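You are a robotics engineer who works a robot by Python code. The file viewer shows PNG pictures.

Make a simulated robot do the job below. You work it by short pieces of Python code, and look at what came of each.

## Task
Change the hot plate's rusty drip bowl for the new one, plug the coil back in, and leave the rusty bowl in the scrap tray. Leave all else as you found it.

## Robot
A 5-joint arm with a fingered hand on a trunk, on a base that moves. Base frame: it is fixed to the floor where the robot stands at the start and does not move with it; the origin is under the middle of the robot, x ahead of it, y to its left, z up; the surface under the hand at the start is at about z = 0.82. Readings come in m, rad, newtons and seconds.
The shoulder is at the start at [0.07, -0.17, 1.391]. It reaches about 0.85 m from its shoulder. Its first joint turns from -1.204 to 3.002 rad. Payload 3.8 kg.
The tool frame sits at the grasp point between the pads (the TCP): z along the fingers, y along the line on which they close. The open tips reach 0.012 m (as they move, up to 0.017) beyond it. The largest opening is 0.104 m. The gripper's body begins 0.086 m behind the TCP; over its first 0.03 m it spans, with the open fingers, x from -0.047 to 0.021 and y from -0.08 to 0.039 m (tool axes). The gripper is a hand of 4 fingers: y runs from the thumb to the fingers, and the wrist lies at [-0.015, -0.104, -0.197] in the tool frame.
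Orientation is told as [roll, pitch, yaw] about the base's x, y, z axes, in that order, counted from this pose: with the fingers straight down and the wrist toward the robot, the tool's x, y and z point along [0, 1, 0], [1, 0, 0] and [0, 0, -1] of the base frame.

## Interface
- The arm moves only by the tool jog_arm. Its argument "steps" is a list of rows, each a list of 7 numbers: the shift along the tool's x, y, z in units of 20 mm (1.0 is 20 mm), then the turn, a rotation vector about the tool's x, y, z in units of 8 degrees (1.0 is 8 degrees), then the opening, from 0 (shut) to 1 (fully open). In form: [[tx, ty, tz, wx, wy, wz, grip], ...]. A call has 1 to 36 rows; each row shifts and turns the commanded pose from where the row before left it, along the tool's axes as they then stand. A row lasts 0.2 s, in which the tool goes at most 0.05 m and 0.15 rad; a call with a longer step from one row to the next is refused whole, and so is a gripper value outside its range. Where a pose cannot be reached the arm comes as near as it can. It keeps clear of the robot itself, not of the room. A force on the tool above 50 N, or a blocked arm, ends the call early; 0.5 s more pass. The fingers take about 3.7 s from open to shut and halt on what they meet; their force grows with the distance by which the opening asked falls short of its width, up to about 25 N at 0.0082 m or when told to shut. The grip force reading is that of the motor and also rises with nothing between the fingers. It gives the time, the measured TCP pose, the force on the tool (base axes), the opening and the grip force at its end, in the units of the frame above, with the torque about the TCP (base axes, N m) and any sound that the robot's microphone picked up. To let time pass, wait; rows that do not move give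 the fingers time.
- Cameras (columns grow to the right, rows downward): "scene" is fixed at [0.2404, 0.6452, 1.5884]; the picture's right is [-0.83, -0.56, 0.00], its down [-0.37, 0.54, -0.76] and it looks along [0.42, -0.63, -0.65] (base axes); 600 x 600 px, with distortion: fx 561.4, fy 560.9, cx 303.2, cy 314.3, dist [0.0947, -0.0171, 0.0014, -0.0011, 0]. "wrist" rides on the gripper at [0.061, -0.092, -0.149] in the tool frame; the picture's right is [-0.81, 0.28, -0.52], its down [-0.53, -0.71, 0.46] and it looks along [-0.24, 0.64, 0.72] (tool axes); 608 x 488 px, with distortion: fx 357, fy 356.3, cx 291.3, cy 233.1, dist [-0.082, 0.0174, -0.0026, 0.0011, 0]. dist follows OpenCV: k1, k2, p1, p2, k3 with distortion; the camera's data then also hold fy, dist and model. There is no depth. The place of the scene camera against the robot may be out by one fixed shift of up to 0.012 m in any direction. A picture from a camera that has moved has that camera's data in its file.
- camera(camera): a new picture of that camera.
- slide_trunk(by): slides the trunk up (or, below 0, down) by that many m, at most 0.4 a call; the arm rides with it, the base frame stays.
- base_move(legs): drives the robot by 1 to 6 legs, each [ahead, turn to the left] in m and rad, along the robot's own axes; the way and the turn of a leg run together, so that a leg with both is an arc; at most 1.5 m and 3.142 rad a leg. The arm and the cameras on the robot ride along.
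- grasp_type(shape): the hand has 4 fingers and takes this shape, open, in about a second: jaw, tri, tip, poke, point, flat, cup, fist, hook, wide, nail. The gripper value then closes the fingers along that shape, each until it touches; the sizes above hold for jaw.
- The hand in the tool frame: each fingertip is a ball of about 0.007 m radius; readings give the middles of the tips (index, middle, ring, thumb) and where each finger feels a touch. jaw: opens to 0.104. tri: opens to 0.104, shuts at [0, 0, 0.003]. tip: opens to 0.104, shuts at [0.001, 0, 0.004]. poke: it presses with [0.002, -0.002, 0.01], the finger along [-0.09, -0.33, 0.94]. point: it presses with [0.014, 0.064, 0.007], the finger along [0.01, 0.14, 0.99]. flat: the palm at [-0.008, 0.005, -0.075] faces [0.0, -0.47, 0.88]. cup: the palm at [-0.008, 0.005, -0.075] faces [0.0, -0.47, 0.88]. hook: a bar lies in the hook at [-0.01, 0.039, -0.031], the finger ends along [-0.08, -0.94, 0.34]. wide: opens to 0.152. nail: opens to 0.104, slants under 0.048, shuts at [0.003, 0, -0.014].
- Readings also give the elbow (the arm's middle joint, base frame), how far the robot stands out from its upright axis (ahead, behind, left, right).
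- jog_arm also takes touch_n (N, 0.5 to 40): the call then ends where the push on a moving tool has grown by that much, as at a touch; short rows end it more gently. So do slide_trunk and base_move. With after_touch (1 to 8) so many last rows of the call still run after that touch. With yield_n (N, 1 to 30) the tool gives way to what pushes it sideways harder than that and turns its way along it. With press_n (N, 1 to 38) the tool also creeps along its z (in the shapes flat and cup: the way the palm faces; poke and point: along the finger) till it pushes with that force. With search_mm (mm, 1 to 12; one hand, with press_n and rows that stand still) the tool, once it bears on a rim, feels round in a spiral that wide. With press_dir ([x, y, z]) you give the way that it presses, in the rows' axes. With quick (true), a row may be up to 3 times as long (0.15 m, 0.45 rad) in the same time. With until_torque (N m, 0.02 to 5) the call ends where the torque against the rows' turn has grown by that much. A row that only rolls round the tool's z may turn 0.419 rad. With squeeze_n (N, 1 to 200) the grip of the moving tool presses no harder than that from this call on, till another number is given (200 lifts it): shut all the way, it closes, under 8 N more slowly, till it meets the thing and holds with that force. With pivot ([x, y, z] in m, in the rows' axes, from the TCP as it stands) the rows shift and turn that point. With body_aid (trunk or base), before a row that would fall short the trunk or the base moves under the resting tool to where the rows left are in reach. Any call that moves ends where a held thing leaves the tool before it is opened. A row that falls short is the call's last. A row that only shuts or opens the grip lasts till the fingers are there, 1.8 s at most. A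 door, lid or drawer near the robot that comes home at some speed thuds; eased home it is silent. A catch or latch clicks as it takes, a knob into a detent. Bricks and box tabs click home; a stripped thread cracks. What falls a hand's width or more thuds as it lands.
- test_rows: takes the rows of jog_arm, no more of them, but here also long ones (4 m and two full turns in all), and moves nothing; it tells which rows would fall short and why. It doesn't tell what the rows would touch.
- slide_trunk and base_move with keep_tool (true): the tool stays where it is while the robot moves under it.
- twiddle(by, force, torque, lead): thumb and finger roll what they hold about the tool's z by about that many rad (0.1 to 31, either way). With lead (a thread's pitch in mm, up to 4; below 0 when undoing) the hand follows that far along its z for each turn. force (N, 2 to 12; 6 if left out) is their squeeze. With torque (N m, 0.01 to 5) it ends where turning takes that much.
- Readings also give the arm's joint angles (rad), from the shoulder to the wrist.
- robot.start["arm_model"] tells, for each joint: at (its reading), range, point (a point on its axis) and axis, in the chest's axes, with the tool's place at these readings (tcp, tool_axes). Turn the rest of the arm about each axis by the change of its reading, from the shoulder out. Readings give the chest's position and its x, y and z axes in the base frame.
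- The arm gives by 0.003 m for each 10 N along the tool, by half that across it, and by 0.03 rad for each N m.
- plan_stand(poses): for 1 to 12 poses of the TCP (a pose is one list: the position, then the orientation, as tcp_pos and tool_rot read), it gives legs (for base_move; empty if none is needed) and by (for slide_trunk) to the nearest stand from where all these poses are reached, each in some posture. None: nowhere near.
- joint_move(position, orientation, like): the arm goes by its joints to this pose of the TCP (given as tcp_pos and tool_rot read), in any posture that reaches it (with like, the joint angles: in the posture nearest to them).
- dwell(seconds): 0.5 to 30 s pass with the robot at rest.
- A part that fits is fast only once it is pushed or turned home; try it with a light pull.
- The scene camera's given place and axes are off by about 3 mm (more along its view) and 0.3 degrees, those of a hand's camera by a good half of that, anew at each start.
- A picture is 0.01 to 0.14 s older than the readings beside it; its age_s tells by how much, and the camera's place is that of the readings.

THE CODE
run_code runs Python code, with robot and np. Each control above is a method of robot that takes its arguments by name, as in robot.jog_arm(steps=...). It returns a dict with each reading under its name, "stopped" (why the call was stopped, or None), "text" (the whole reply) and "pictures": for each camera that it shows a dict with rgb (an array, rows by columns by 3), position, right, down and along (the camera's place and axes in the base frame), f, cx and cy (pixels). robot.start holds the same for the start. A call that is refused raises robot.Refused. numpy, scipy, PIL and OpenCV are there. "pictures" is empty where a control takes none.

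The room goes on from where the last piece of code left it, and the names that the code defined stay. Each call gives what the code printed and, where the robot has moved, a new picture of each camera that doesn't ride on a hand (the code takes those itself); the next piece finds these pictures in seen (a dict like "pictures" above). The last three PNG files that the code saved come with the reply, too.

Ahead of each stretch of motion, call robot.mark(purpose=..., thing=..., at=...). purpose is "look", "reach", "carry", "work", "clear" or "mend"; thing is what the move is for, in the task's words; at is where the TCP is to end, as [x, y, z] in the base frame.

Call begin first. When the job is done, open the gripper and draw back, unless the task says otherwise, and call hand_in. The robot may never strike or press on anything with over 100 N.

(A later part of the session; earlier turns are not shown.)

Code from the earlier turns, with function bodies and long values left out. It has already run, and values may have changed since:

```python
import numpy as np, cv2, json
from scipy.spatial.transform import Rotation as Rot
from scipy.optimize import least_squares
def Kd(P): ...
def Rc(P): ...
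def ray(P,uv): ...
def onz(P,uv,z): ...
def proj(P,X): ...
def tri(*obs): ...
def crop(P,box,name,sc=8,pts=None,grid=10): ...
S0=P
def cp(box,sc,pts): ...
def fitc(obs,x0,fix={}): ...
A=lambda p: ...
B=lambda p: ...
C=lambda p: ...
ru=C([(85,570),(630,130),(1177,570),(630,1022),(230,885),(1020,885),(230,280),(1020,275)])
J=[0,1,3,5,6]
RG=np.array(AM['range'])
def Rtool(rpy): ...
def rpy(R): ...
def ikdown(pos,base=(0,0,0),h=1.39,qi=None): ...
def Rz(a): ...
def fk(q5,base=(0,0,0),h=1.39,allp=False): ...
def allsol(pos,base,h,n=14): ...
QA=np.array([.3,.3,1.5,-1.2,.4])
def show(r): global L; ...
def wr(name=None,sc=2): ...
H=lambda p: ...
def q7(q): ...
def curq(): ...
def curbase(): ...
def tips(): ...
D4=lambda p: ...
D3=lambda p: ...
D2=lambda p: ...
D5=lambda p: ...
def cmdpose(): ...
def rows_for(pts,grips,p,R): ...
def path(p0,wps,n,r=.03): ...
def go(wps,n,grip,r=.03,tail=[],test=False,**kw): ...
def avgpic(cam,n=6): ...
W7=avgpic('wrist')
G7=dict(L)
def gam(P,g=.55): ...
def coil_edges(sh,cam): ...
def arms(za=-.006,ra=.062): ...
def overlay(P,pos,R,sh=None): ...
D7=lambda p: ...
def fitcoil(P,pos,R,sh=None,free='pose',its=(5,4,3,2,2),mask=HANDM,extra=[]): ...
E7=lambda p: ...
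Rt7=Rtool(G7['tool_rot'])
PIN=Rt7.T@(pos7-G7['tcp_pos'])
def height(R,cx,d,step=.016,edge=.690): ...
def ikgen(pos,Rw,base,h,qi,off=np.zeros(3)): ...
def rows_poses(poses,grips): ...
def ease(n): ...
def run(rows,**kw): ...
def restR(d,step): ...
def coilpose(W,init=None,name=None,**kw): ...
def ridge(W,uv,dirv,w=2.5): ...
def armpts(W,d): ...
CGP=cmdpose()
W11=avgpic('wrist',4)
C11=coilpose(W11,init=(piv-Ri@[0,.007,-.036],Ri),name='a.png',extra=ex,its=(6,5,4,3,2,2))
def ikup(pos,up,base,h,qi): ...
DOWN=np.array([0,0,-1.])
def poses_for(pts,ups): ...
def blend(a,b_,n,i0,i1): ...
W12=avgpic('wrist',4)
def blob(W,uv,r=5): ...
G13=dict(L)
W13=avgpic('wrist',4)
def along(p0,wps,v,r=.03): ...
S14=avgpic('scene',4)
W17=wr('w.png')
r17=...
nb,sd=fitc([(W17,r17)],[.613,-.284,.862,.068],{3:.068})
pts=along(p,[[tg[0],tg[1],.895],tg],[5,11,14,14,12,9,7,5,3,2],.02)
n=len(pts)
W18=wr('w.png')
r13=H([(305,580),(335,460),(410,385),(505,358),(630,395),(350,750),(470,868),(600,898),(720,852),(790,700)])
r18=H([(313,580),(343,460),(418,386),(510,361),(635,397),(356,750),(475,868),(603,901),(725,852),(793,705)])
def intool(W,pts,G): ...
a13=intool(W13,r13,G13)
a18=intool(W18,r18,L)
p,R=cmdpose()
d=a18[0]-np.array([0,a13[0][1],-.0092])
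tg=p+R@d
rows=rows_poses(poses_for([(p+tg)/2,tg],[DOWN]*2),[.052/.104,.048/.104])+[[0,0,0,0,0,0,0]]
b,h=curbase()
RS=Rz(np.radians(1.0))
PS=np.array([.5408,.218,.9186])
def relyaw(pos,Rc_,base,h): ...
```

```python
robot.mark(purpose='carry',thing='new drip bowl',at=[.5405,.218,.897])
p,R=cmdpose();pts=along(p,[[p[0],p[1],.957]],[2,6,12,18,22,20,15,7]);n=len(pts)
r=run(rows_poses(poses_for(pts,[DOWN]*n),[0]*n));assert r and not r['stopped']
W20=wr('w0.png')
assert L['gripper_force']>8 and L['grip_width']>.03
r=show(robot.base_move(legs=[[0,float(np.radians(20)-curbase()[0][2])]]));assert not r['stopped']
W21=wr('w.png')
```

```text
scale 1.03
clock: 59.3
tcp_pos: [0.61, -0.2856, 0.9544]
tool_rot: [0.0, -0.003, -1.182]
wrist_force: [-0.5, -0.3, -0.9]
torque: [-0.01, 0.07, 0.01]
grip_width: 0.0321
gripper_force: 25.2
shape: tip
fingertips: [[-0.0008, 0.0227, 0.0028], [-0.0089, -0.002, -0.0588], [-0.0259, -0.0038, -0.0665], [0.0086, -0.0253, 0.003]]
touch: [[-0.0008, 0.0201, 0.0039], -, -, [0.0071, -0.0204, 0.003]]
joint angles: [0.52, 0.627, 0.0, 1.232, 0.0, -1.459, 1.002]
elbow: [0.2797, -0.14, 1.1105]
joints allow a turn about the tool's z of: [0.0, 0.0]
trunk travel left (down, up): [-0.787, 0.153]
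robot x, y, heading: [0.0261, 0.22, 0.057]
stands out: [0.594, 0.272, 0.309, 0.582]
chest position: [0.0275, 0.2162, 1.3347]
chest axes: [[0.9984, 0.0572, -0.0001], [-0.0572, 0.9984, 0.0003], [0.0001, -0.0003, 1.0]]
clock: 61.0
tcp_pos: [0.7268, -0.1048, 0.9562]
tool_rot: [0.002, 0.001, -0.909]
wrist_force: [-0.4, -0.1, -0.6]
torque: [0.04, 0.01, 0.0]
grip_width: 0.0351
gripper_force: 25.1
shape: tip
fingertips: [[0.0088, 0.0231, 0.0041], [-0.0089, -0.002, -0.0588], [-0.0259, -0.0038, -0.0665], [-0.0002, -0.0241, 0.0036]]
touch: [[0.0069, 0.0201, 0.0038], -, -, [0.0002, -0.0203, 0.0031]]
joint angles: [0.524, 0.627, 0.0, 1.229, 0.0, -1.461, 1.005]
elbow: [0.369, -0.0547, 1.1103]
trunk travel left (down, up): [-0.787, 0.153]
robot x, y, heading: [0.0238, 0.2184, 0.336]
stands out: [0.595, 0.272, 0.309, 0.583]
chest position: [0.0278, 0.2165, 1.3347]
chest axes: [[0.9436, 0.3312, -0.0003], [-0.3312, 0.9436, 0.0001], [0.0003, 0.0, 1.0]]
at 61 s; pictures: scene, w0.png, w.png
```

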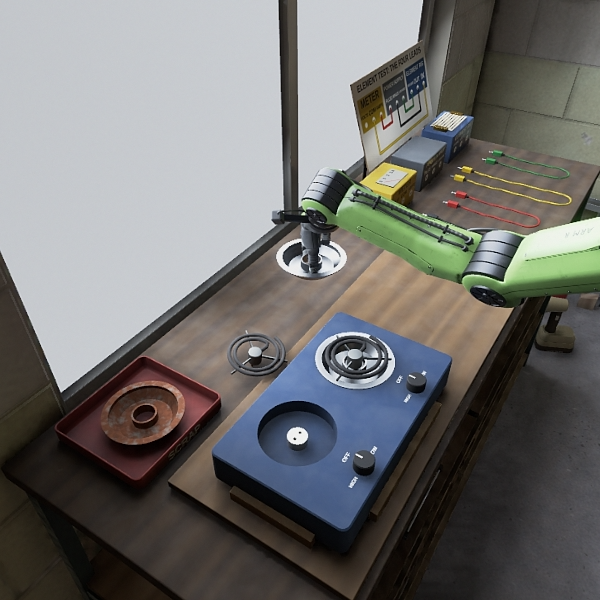

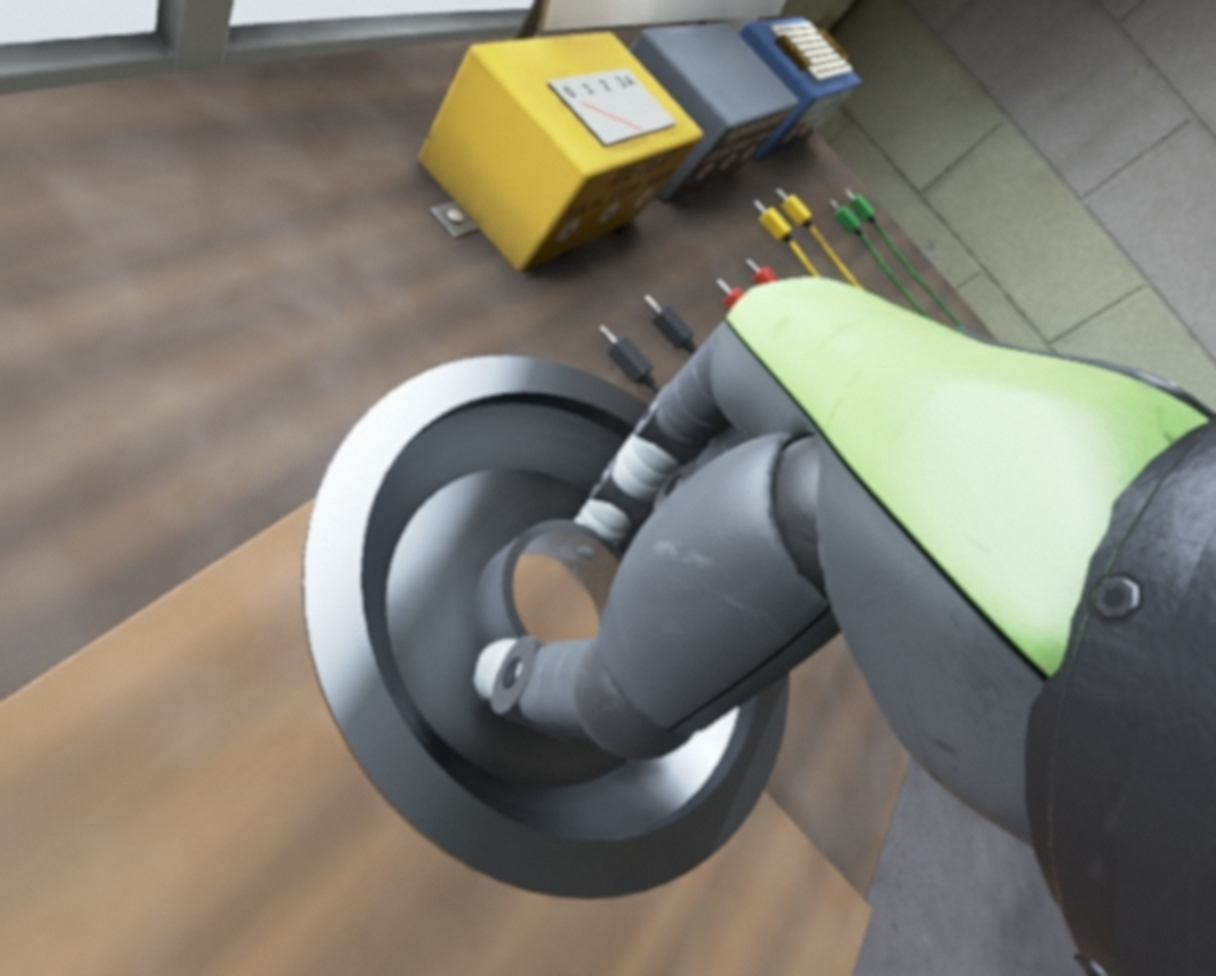

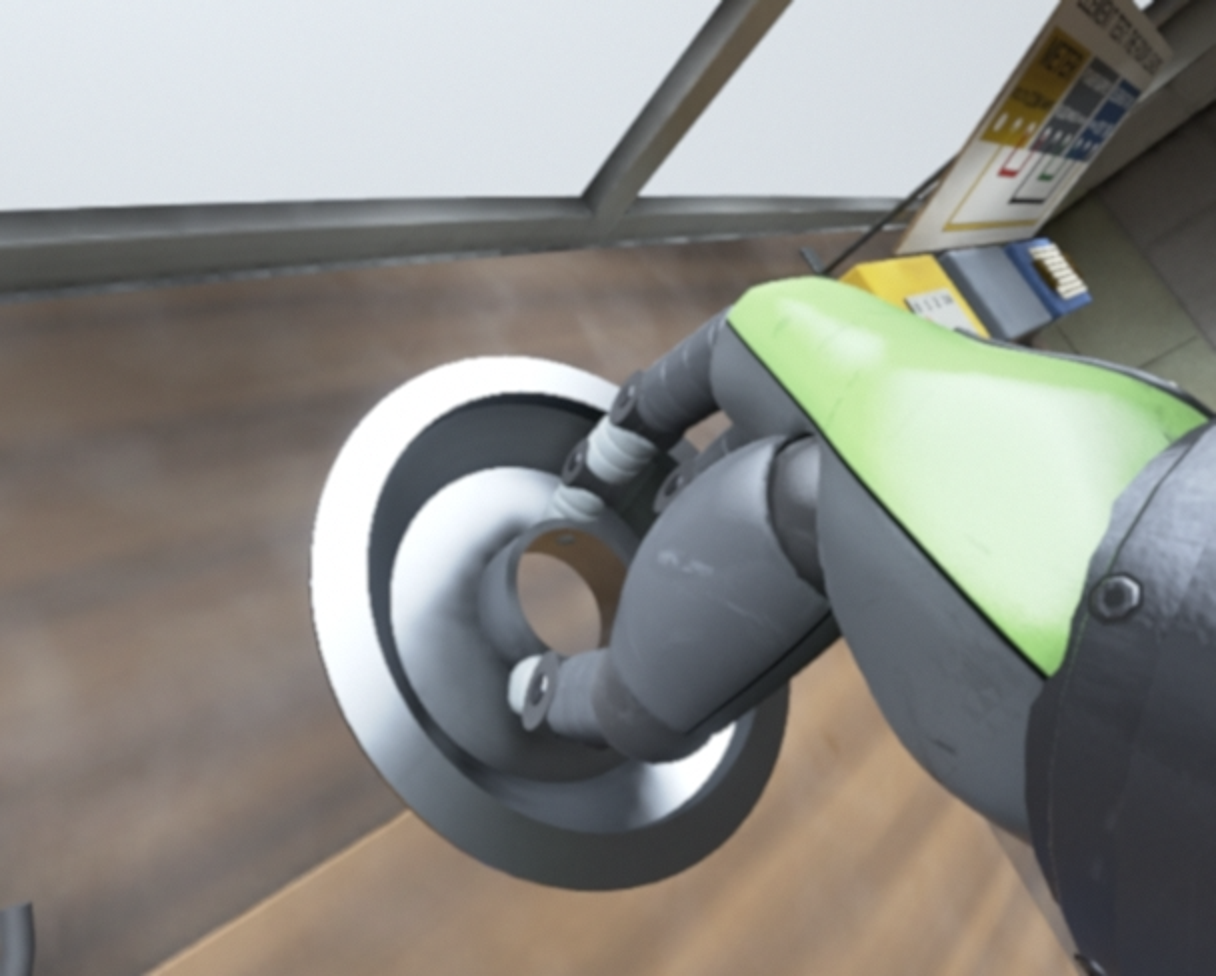

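```python
p,R=cmdpose()
pts=along(p,[[.5405,.218,.957],[.5405,.218,.927]],[5,12,19,25,29,31,32,32,32,32,31,29,26,22,17,12,8,5,2],.025);n=len(pts)
rows=rows_poses(poses_for(pts,[DOWN]*n),[0]*n);print(np.abs(np.array(rows)).max(0))
r=run(rows,squeeze_n=12)
W22=wr('w.png');S22=avgpic('scene',4)
crop(gam(S22,.7),(235,365,360,480),'b.png',10)
```

```text
scale 0.99
[1.1747 1.453  0.5181 0.0008 0.0111 0.8355 0.    ]
clock: 65.2
tcp_pos: [0.5393, 0.2177, 0.9266]
tool_rot: [0.002, -0.001, 0.283]
wrist_force: [0.0, 0.3, -0.8]
torque: [0.0, 0.0, 0.03]
grip_width: 0.0357
gripper_force: 12.4
shape: tip
fingertips: [[-0.0003, 0.025, 0.0036], [-0.0089, -0.002, -0.0588], [-0.0259, -0.0038, -0.0665], [-0.0003, -0.0252, 0.0023]]
touch: [[-0.0009, 0.0209, 0.0043], -, -, [-0.002, -0.0201, 0.0028]]
joint angles: [0.07, 0.037, 0.0, 2.061, 0.0, -1.487, 0.063]
elbow: [0.2063, 0.081, 0.9951]
joints allow a turn about the tool's z of: [0.0, 0.0]
trunk travel left (down, up): [-0.787, 0.153]
robot x, y, heading: [0.0237, 0.2184, 0.336]
stands out: [0.534, 0.272, 0.309, 0.309]
chest position: [0.0277, 0.2164, 1.3347]
chest axes: [[0.9435, 0.3313, -0.0001], [-0.3313, 0.9435, 0.0002], [0.0002, -0.0002, 1.0]]
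at 65 s; pictures: scene, w.png, b.png
```

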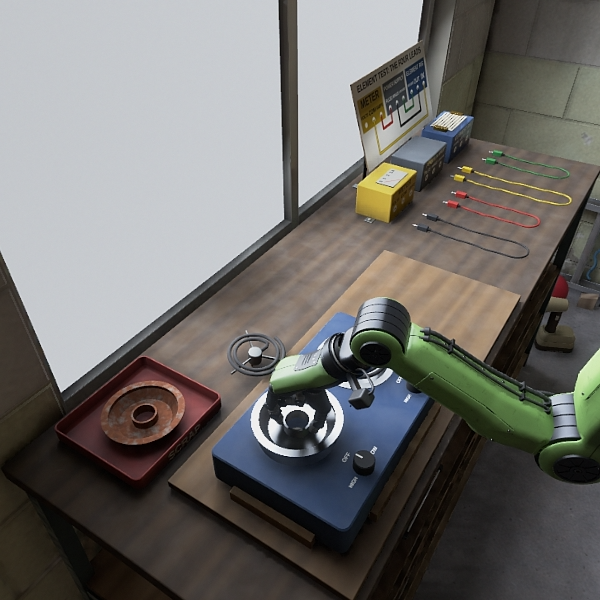

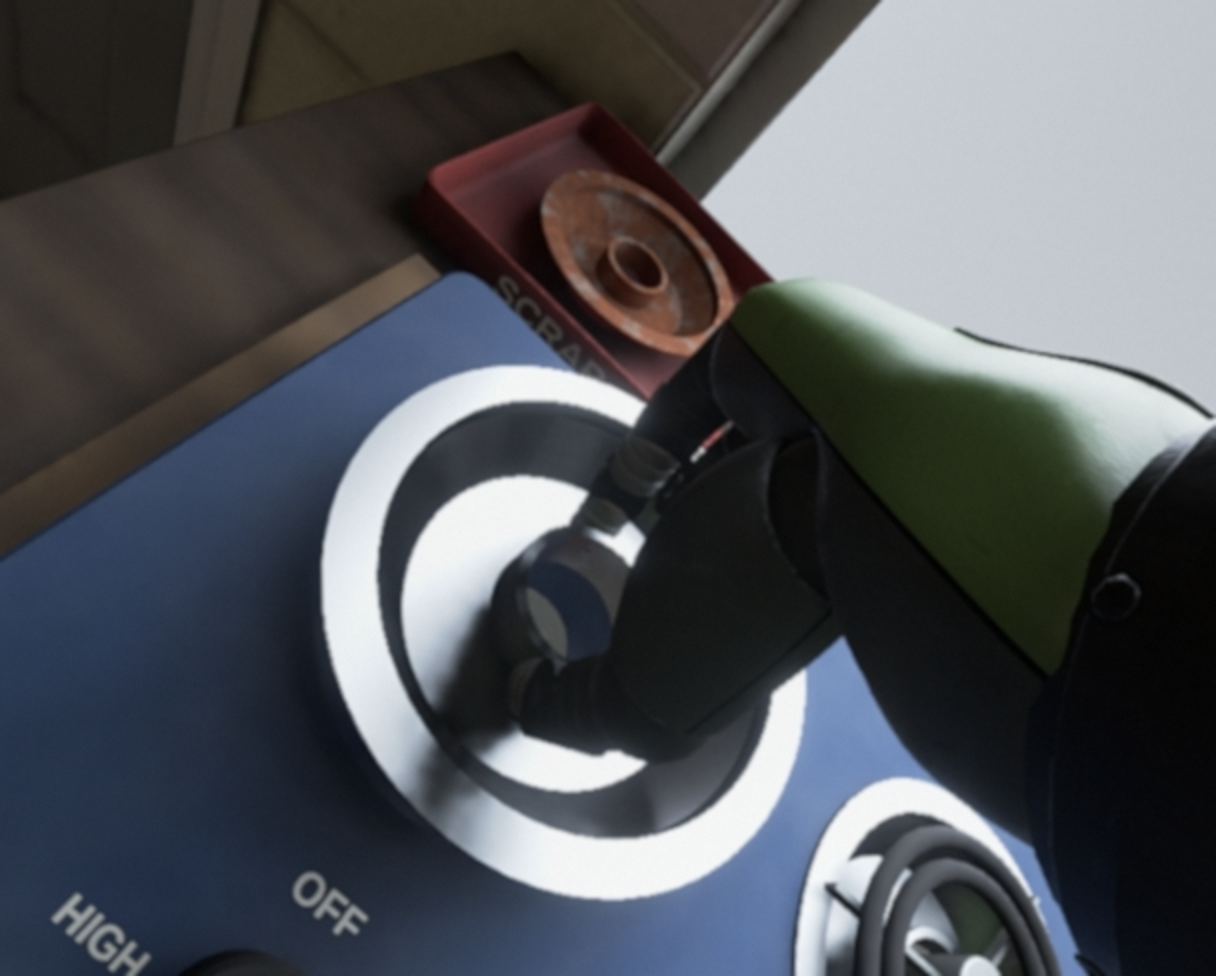

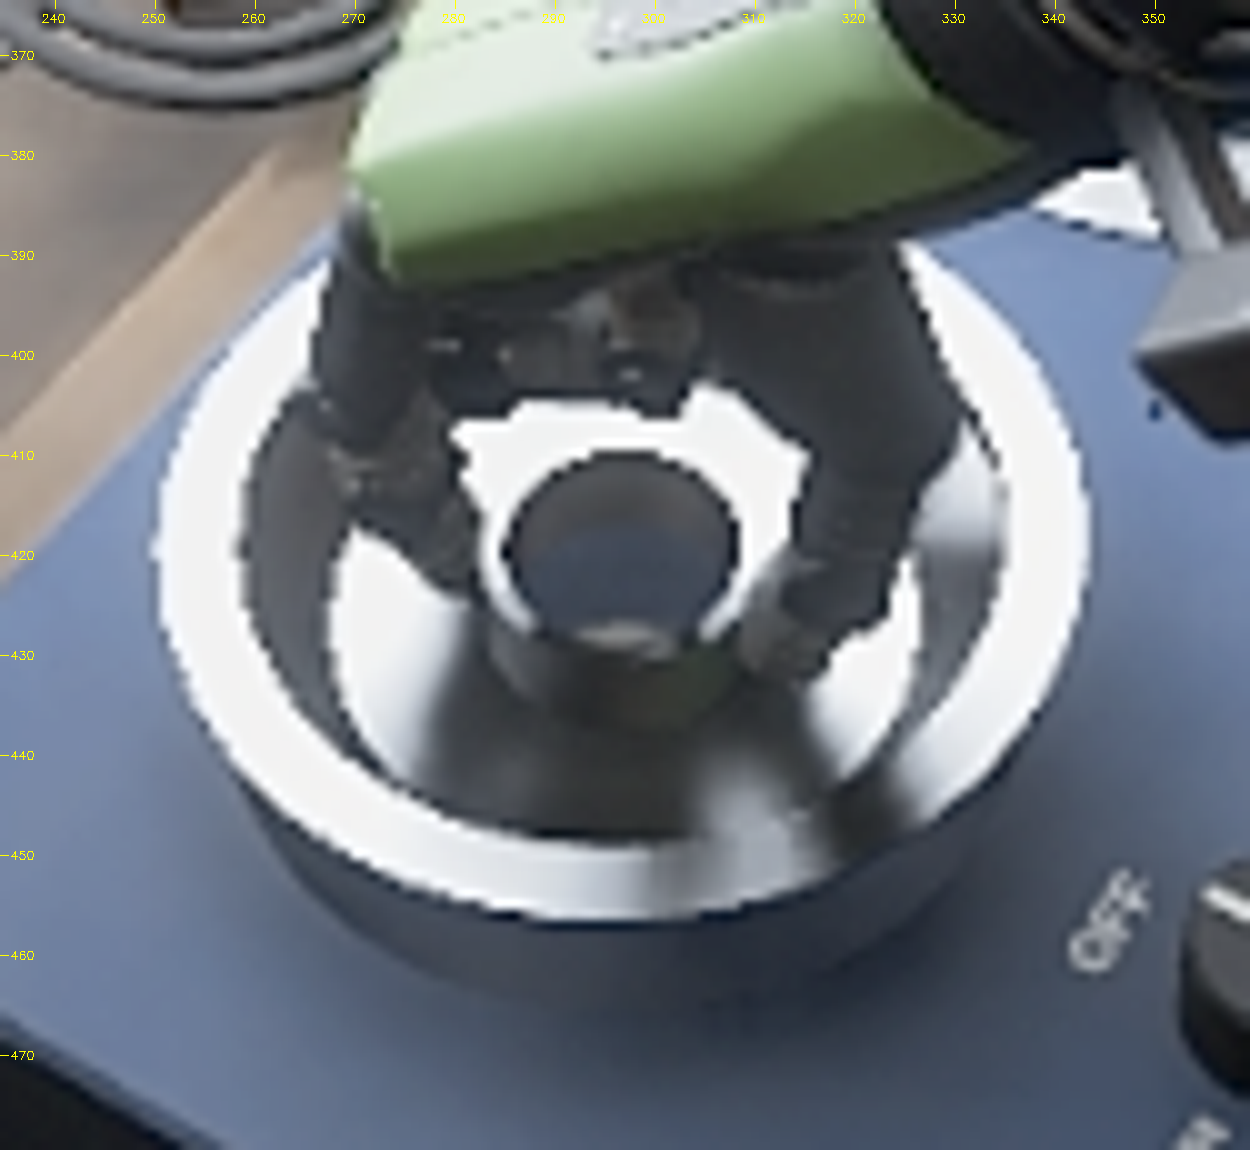

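```python
r22=H([(321,590),(352,468),(428,392),(520,365),(640,398),(365,752),(483,868),(612,899),(735,852),(806,700)])
a22=intool(W22,r22,L);print(a22)
s22=cp((235,365),10,[(155,550),(215,380),(320,262),(1090,540),(1020,350),(905,243),(260,790),(430,890),(620,920),(830,880),(1000,765)])
print('scene new',fitc([(S22,s22)],[.54,.218,.935,.068],{2:.9065+.0287}),'rusty was',fitc([(S0,ru)],[.54,.218,.9,.068],{2:.9065}))
print('well',fitc([(S14,C([(148,590),(630,187),(1106,570),(630,972),(290,320),(970,315),(290,850),(970,850)]))],[.54,.218,.9,.06],{2:.9045}),'socket',onz(S14,C([(629,609)])[0],.8955))
# socket edge as seen through the collar
a=np.linspace(0,6.28,60);sk=np.c_[.5404+.0158*np.cos(a),.2185+.0158*np.sin(a),np.full(60,.8955)]
print(fitc([(W12,H([(470,630),(515,583),(571,645),(527,692),(485,593),(555,603),(488,673)]))],[.54,.218,.8955,.016],{2:.8955}))
crop(gam(W22),(230,250,330,350),'a.png',10,pts=proj(W22,sk))
print('OFF',onz(W22,H([(331,906)])[0],.9045),onz(W12,H([(396,950)])[0],.9045),onz(W7,H([(309,928)])[0],.9045))
print(cmdpose()[0])
```

```text
(array([-0.0023,  0.0015, -0.0106]), array([0.5413, 0.2159, 0.9372, 0.068 ]), 0.00069)
scene new (array([0.5429, 0.214 , 0.9352, 0.0684]), 0.00046) rusty was (array([0.5417, 0.2159, 0.9065, 0.0676]), 0.00046)
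well (array([0.5416, 0.2159, 0.9045, 0.0591]), 0.00066) socket [0.5414 0.2165 0.8955]
(array([0.5411, 0.218 , 0.8955, 0.0163]), 0.00014)
OFF [0.457  0.2156 0.9045] [0.4571 0.2151 0.9045] [0.4558 0.2154 0.9045]
[0.5399 0.2184 0.9266]
at 65 s; pictures: scene, a.png
```

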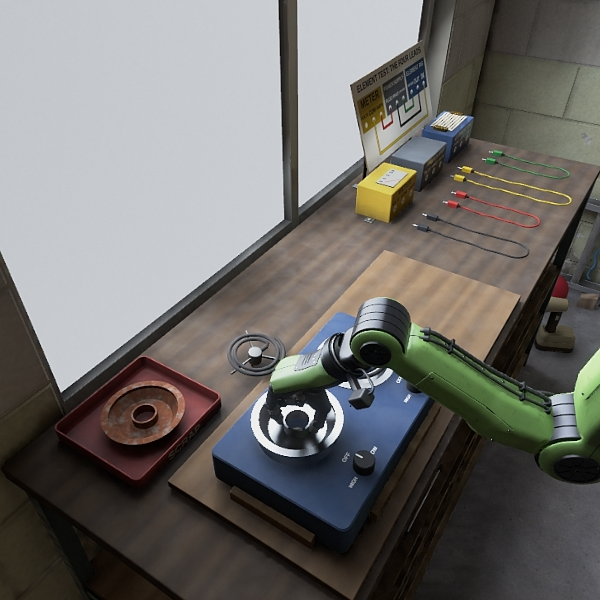

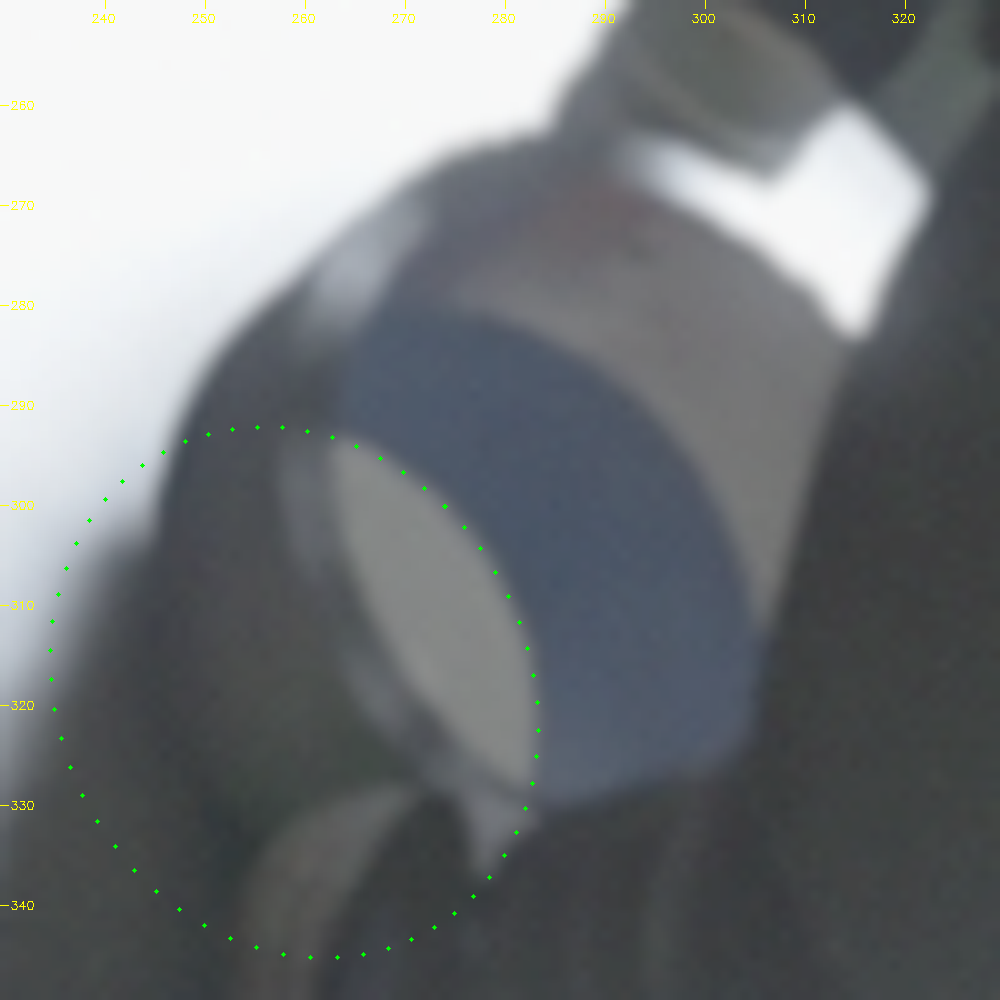

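```python
p,R=cmdpose();x,y=p[0]-.0006,p[1]+.002
pts=[[(p[0]+x)/2,(p[1]+y)/2,.924]]+[[x,y,z] for z in (.920,.916,.912,.908,.904,.901,.8985,.8965,.895,.8935,.892)];n=len(pts)
r=run(rows_poses(poses_for(pts,[DOWN]*n),[0]*n),touch_n=3)
W23=wr('w.png');S23=avgpic('scene',4)
crop(gam(S23,.7),(235,365,360,480),'b.png',10,pts=ru)
```

```text
clock: 68.1
tcp_pos: [0.5396, 0.2202, 0.8968]
tool_rot: [0.002, -0.002, 0.292]
wrist_force: [0.5, 0.9, 1.1]
torque: [-0.03, -0.09, 0.02]
grip_width: 0.0363
gripper_force: 11.2
shape: tip
fingertips: [[-0.0003, 0.025, 0.0036], [-0.0089, -0.002, -0.0588], [-0.0259, -0.0038, -0.0665], [0.0006, -0.0265, 0.0014]]
touch: [[0.0, 0.0207, 0.0048], -, -, [-0.0009, -0.0205, 0.0023]]
joint angles: [0.035, 0.031, 0.0, 1.988, 0.0, -1.375, 0.054]
elbow: [0.1918, 0.0845, 0.996]
joints allow a turn about the tool's z of: [0.0, 0.0]
trunk travel left (down, up): [-0.787, 0.153]
robot x, y, heading: [0.0237, 0.2184, 0.336]
stands out: [0.534, 0.272, 0.309, 0.309]
chest position: [0.0273, 0.2164, 1.3347]
chest axes: [[0.9435, 0.3313, 0.0002], [-0.3313, 0.9435, 0.0001], [-0.0001, -0.0001, 1.0]]
stopped in row 12: the force on the tool changed by as much as was asked; the commanded pose now lies on the row's line, as far along as the tool got
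at 68 s; pictures: scene, w.png, b.png
```

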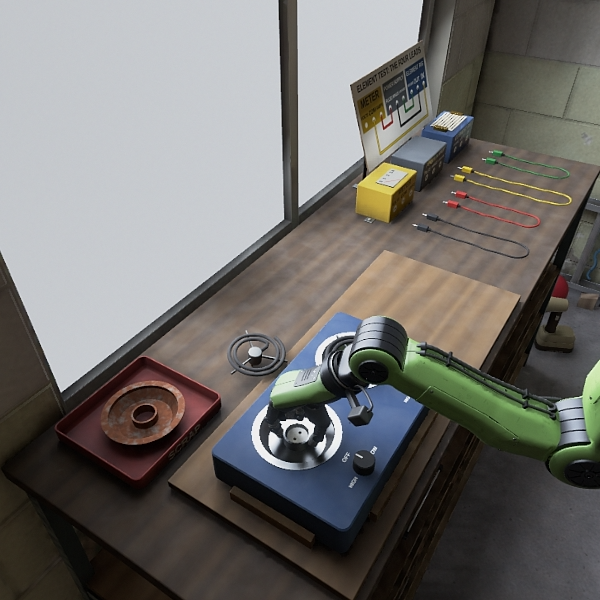

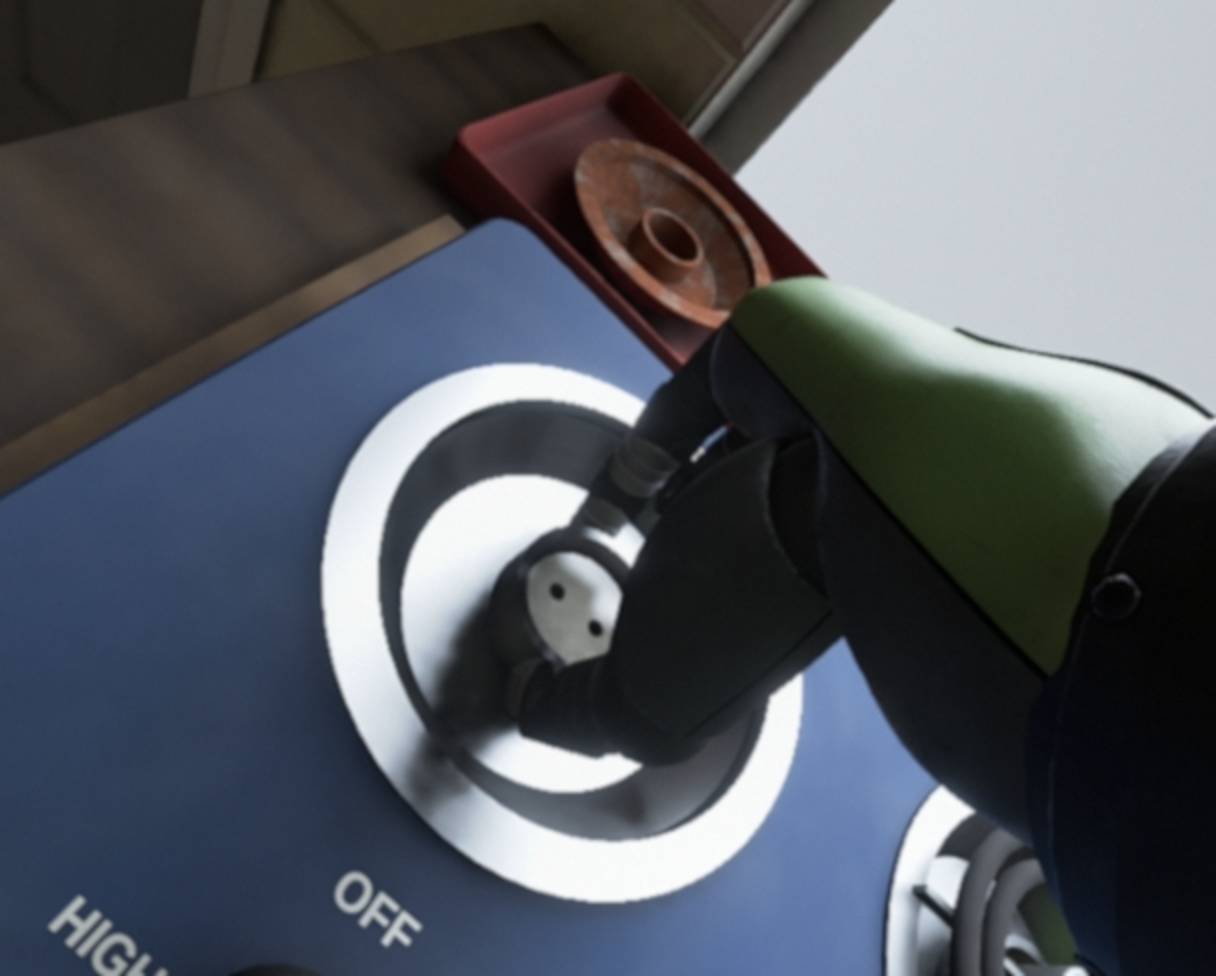

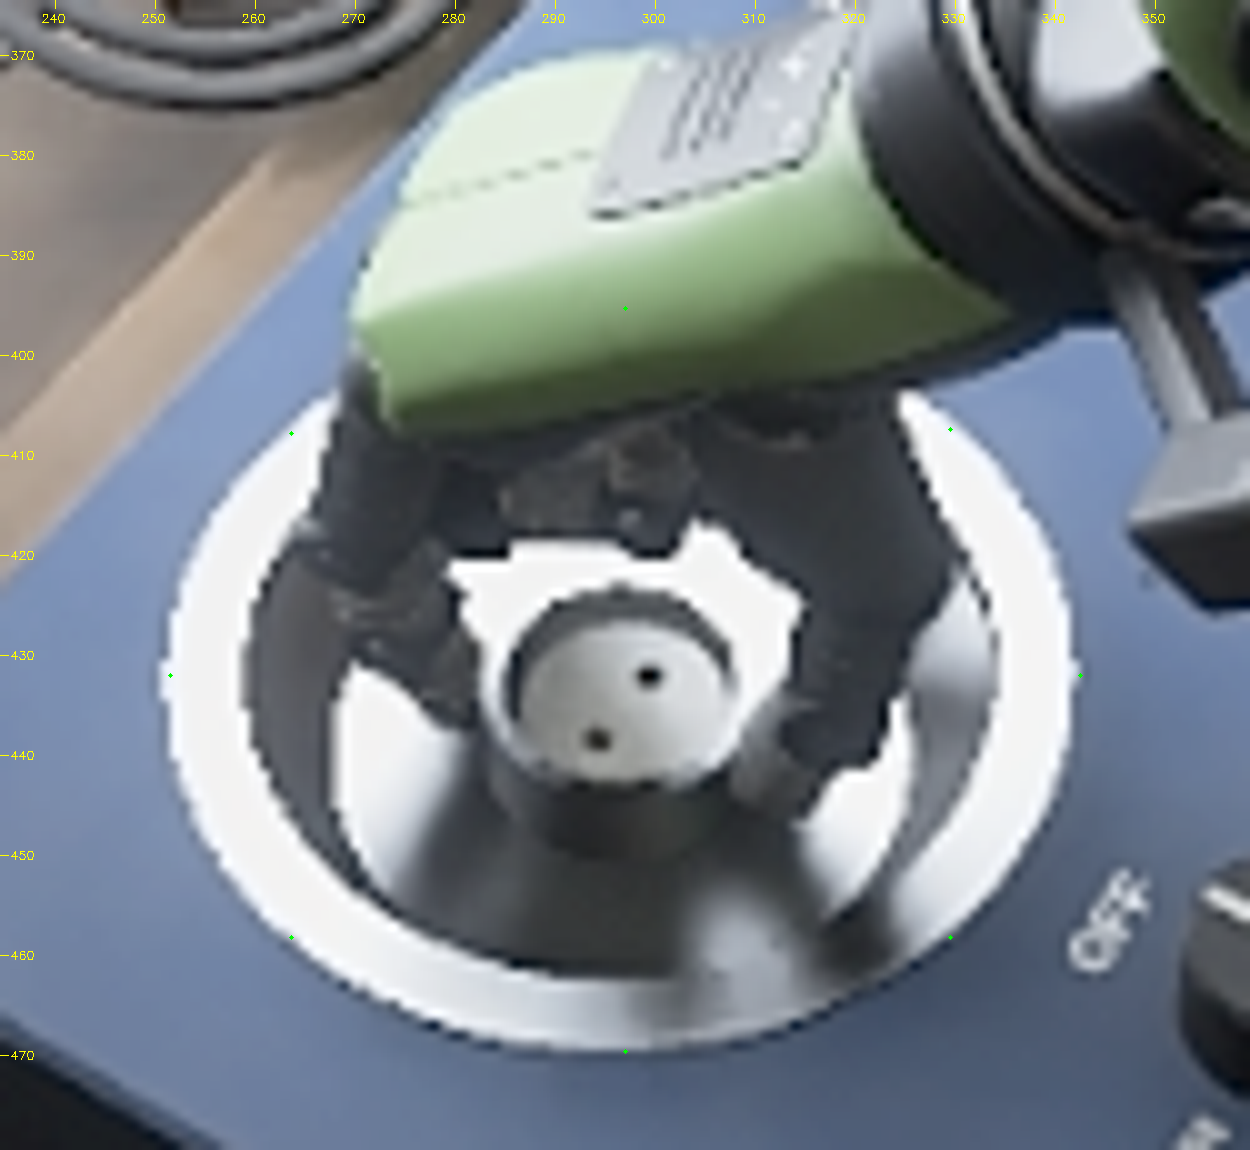

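```python
robot.mark(purpose='clear',thing='new drip bowl',at=[.54,.22,.945])
show(robot.jog_arm(steps=[[0,0,0,0,0,0,.052/.104]]))
W24=wr('w0.png')
# fixed hand-eye, from the first grip
HE_p=Rt7.T@(W7['position']-G7['tcp_pos']);HE_R=Rt7.T@Rc(W7)
def fixcam(W,p,R):
    Q=dict(W);M=R@HE_R;Q.update(position=p+R@HE_p,right=M[:,0],down=M[:,1],along=M[:,2]);return Q
ex11=armpts(W11,{90:[(412,458),(426,471),(497,535),(530,566)],210:[(590,751),(593,796),(597,846),(597,860)]})
f=fitcoil(fixcam(W11,*CGP),*C11,extra=ex11,its=(6,5,4,3,2,2));CP=f[:2];print(f[0],np.degrees(Rot.from_matrix(f[1]).as_euler('xyz')),f[3])
assert np.linalg.norm(CP[0]-C11[0])<.004
zc=CP[1][:,2];b,h=curbase()
ry,qg,e=relyaw(CP[0]+zc*.021,CP[1],b,h);pg,Rg=fk(qg,b,h);print(ry,pg,e)
p,R=cmdpose()
pts=along(p,[[p[0],p[1],.945],[pg[0]-.008,pg[1],.94],pg],[3,8,14,20,27,32,34,34,34,32,28,23,18,13,8,3],.035);n=len(pts)
robot.mark(purpose='reach',thing='coil',at=(CP[0]-zc*.003).tolist())
r=run(rows_poses(poses_for(pts,blend(DOWN,Rg.T@[0,0,1.],n,4,14)),[.052/.104]*5+[.030/.104]*(n-5)))
W25=wr('w.png');S25=avgpic('scene',4)
crop(gam(S25,.7),(210,315,360,480),'b.png',8)
```

```text
clock: 69.5
tcp_pos: [0.5385, 0.2186, 0.8966]
tool_rot: [0.001, 0.0, 0.292]
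wrist_force: [-0.5, 0.1, -0.4]
mean force: [-0.01, -0.13, 0.36]
torque: [-0.02, -0.01, -0.01]
grip_width: 0.0518
gripper_force: 0.1
shape: tip
fingertips: [[0.0, 0.0331, 0.0031], [-0.0089, -0.0029, -0.0482], [-0.026, -0.0071, -0.0552], [-0.0002, -0.033, 0.0031]]
joint angles: [0.033, 0.031, 0.0, 1.991, 0.0, -1.379, 0.054]
elbow: [0.1927, 0.0827, 0.995]
joints allow a turn about the tool's z of: [0.0, 0.0]
trunk travel left (down, up): [-0.787, 0.153]
robot x, y, heading: [0.0237, 0.2184, 0.336]
stands out: [0.538, 0.272, 0.309, 0.309]
chest position: [0.0275, 0.2164, 1.3347]
chest axes: [[0.9435, 0.3313, 0.0], [-0.3313, 0.9435, 0.0001], [0.0001, -0.0001, 1.0]]
[0.729  0.0816 0.8573] [-0.0711 -7.7037 -5.3756] (144, 0.42)
-2.046804818695928 [0.7266 0.0819 0.8752] 6.000300283237445e-09
scale 0.96
clock: 73.1
tcp_pos: [0.7271, 0.0834, 0.8747]
tool_rot: [0.008, -0.133, -0.134]
wrist_force: [-0.3, 0.0, 0.0]
torque: [-0.02, 0.0, -0.02]
grip_width: 0.0321
gripper_force: 0.0
shape: tip
fingertips: [[0.0006, 0.0224, 0.0034], [-0.0088, -0.0047, -0.0476], [-0.0254, -0.0067, -0.0548], [0.0002, -0.0239, 0.0033]]
joint angles: [0.358, 0.34, 0.0, 1.339, 0.0, -0.993, 0.469]
elbow: [0.3189, 0.0174, 1.0449]
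joints allow a turn about the tool's z of: [0.0, 0.0]
trunk travel left (down, up): [-0.787, 0.153]
robot x, y, heading: [0.0237, 0.2184, 0.336]
stands out: [0.66, 0.272, 0.309, 0.409]
chest position: [0.0275, 0.2163, 1.3347]
chest axes: [[0.9435, 0.3313, 0.0], [-0.3313, 0.9435, 0.0002], [0.0, -0.0002, 1.0]]
at 73 s; pictures: scene, w0.png, w.png, b.png
```

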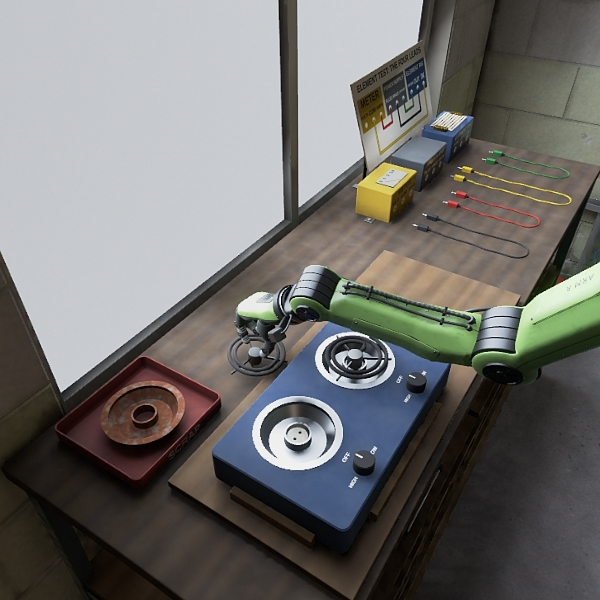

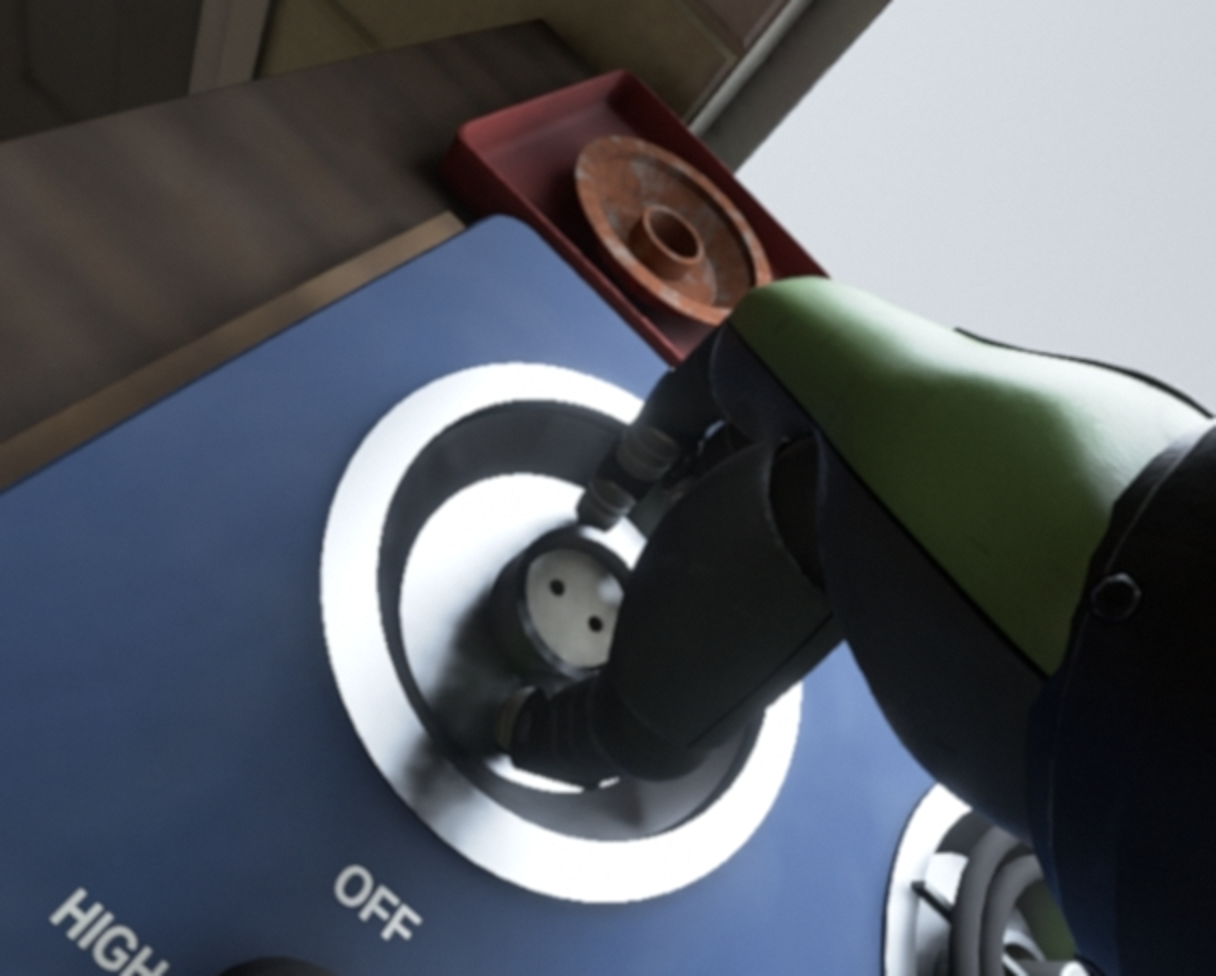

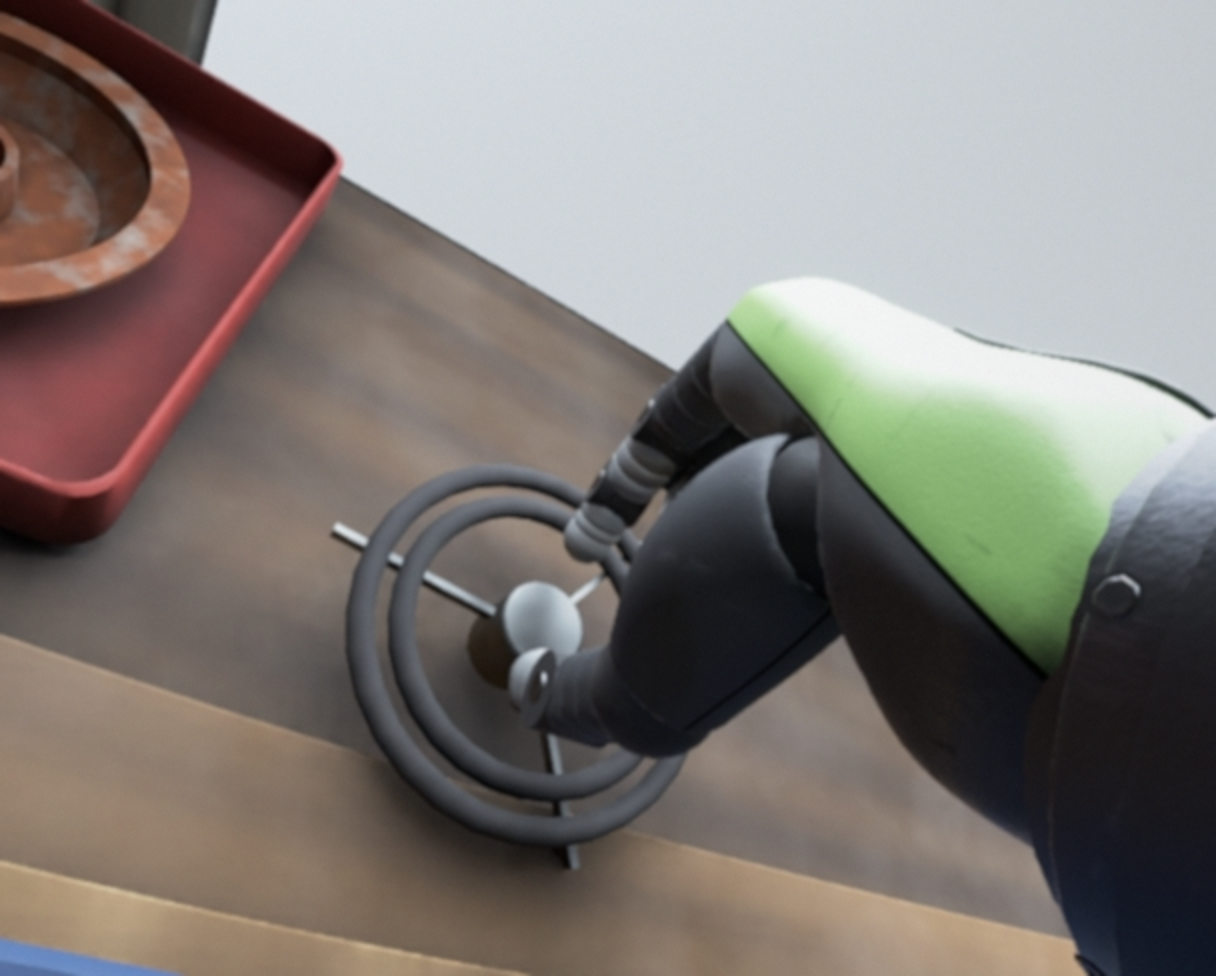

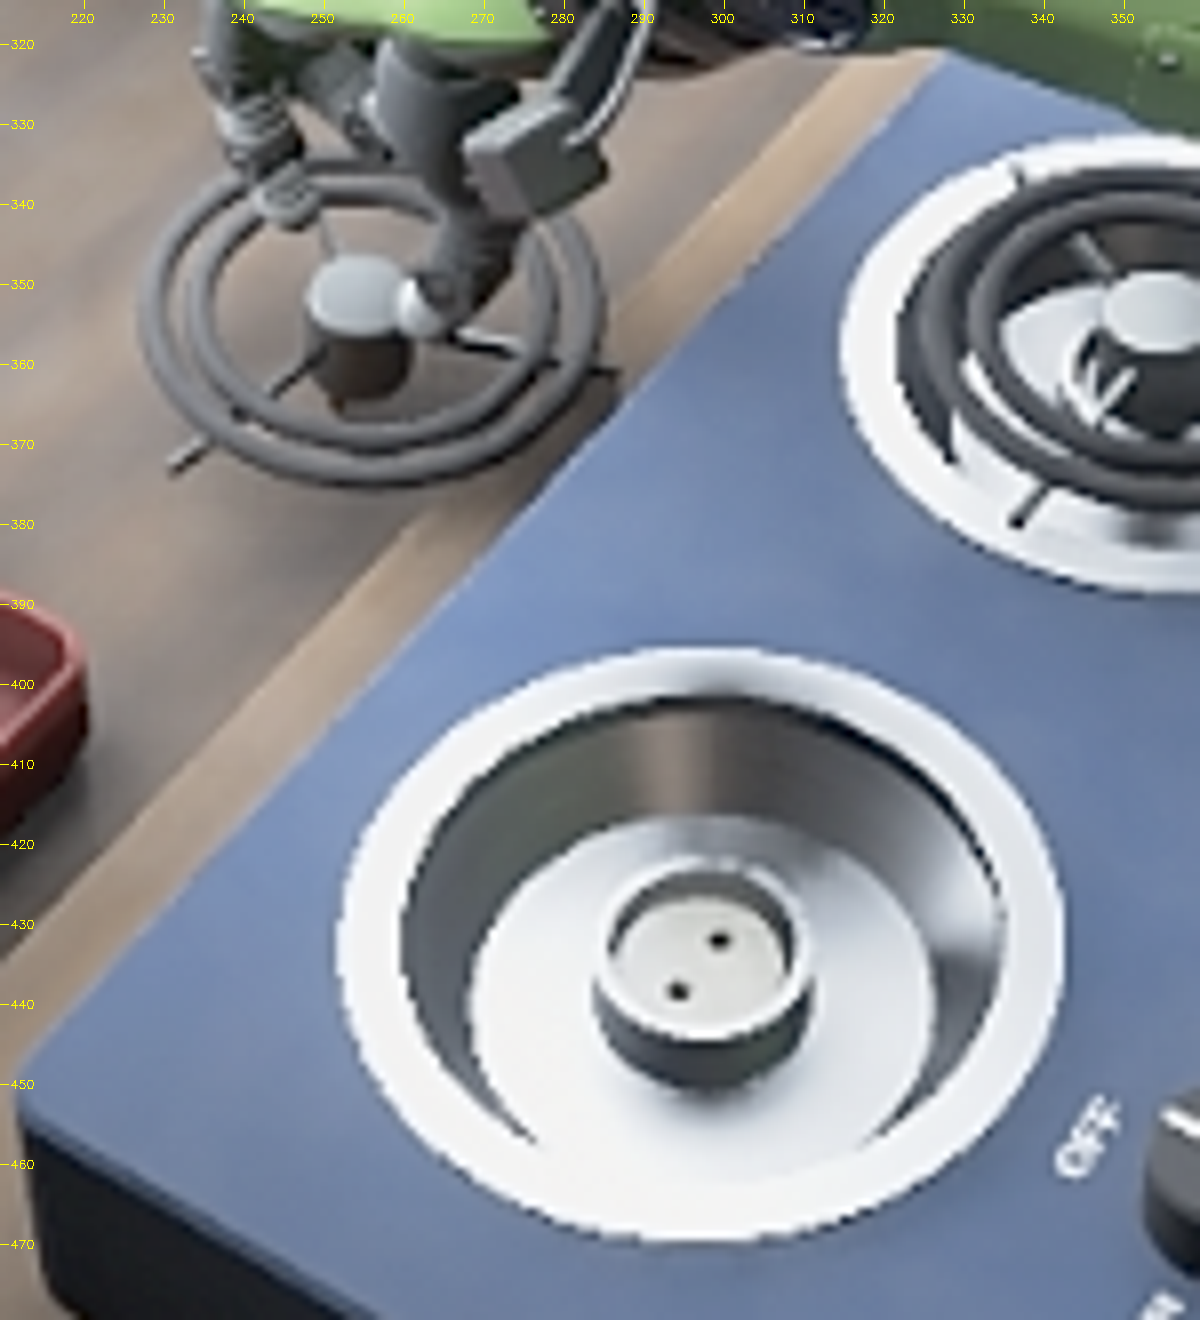

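```python
W25=avgpic('wrist',4);p,R=cmdpose()
ex=armpts(W25,{90:[(343,531),(357,539),(437,581),(470,600)],210:[(553,745),(556,765),(573,855),(575,863)],330:[(579,595),(590,585)]})
def report(f,p,R):
    y=f[1].T@R[:,1]
    print('coil',f[0],np.degrees(Rot.from_matrix(f[1]).as_euler('xyz')).round(2),f[3],'| in tool',R.T@(f[0]-p),'axis',R.T@f[1][:,2],'rel yaw',np.degrees(np.arctan2(y[1],y[0])).round(2))
Wf=fixcam(W25,p,R);f=fitcoil(Wf,*CP,extra=ex,its=(6,5,4,3,2,2));report(f,p,R)
crop(gam(Wf,.7),(155,220,355,445),'a.png',5,pts=overlay(Wf,*f[:2]));print(PIN)
```

```text
coil [0.7296 0.0816 0.8573] [-0.08 -7.88 -5.14] (162, 0.27) | in tool [-0.0002 -0.0001  0.0176] axis [ 0.0001 -0.0031 -1.    ] rel yaw -2.26
[-0.0007  0.0005 -0.0031]
at 73 s; pictures: scene, a.png
```

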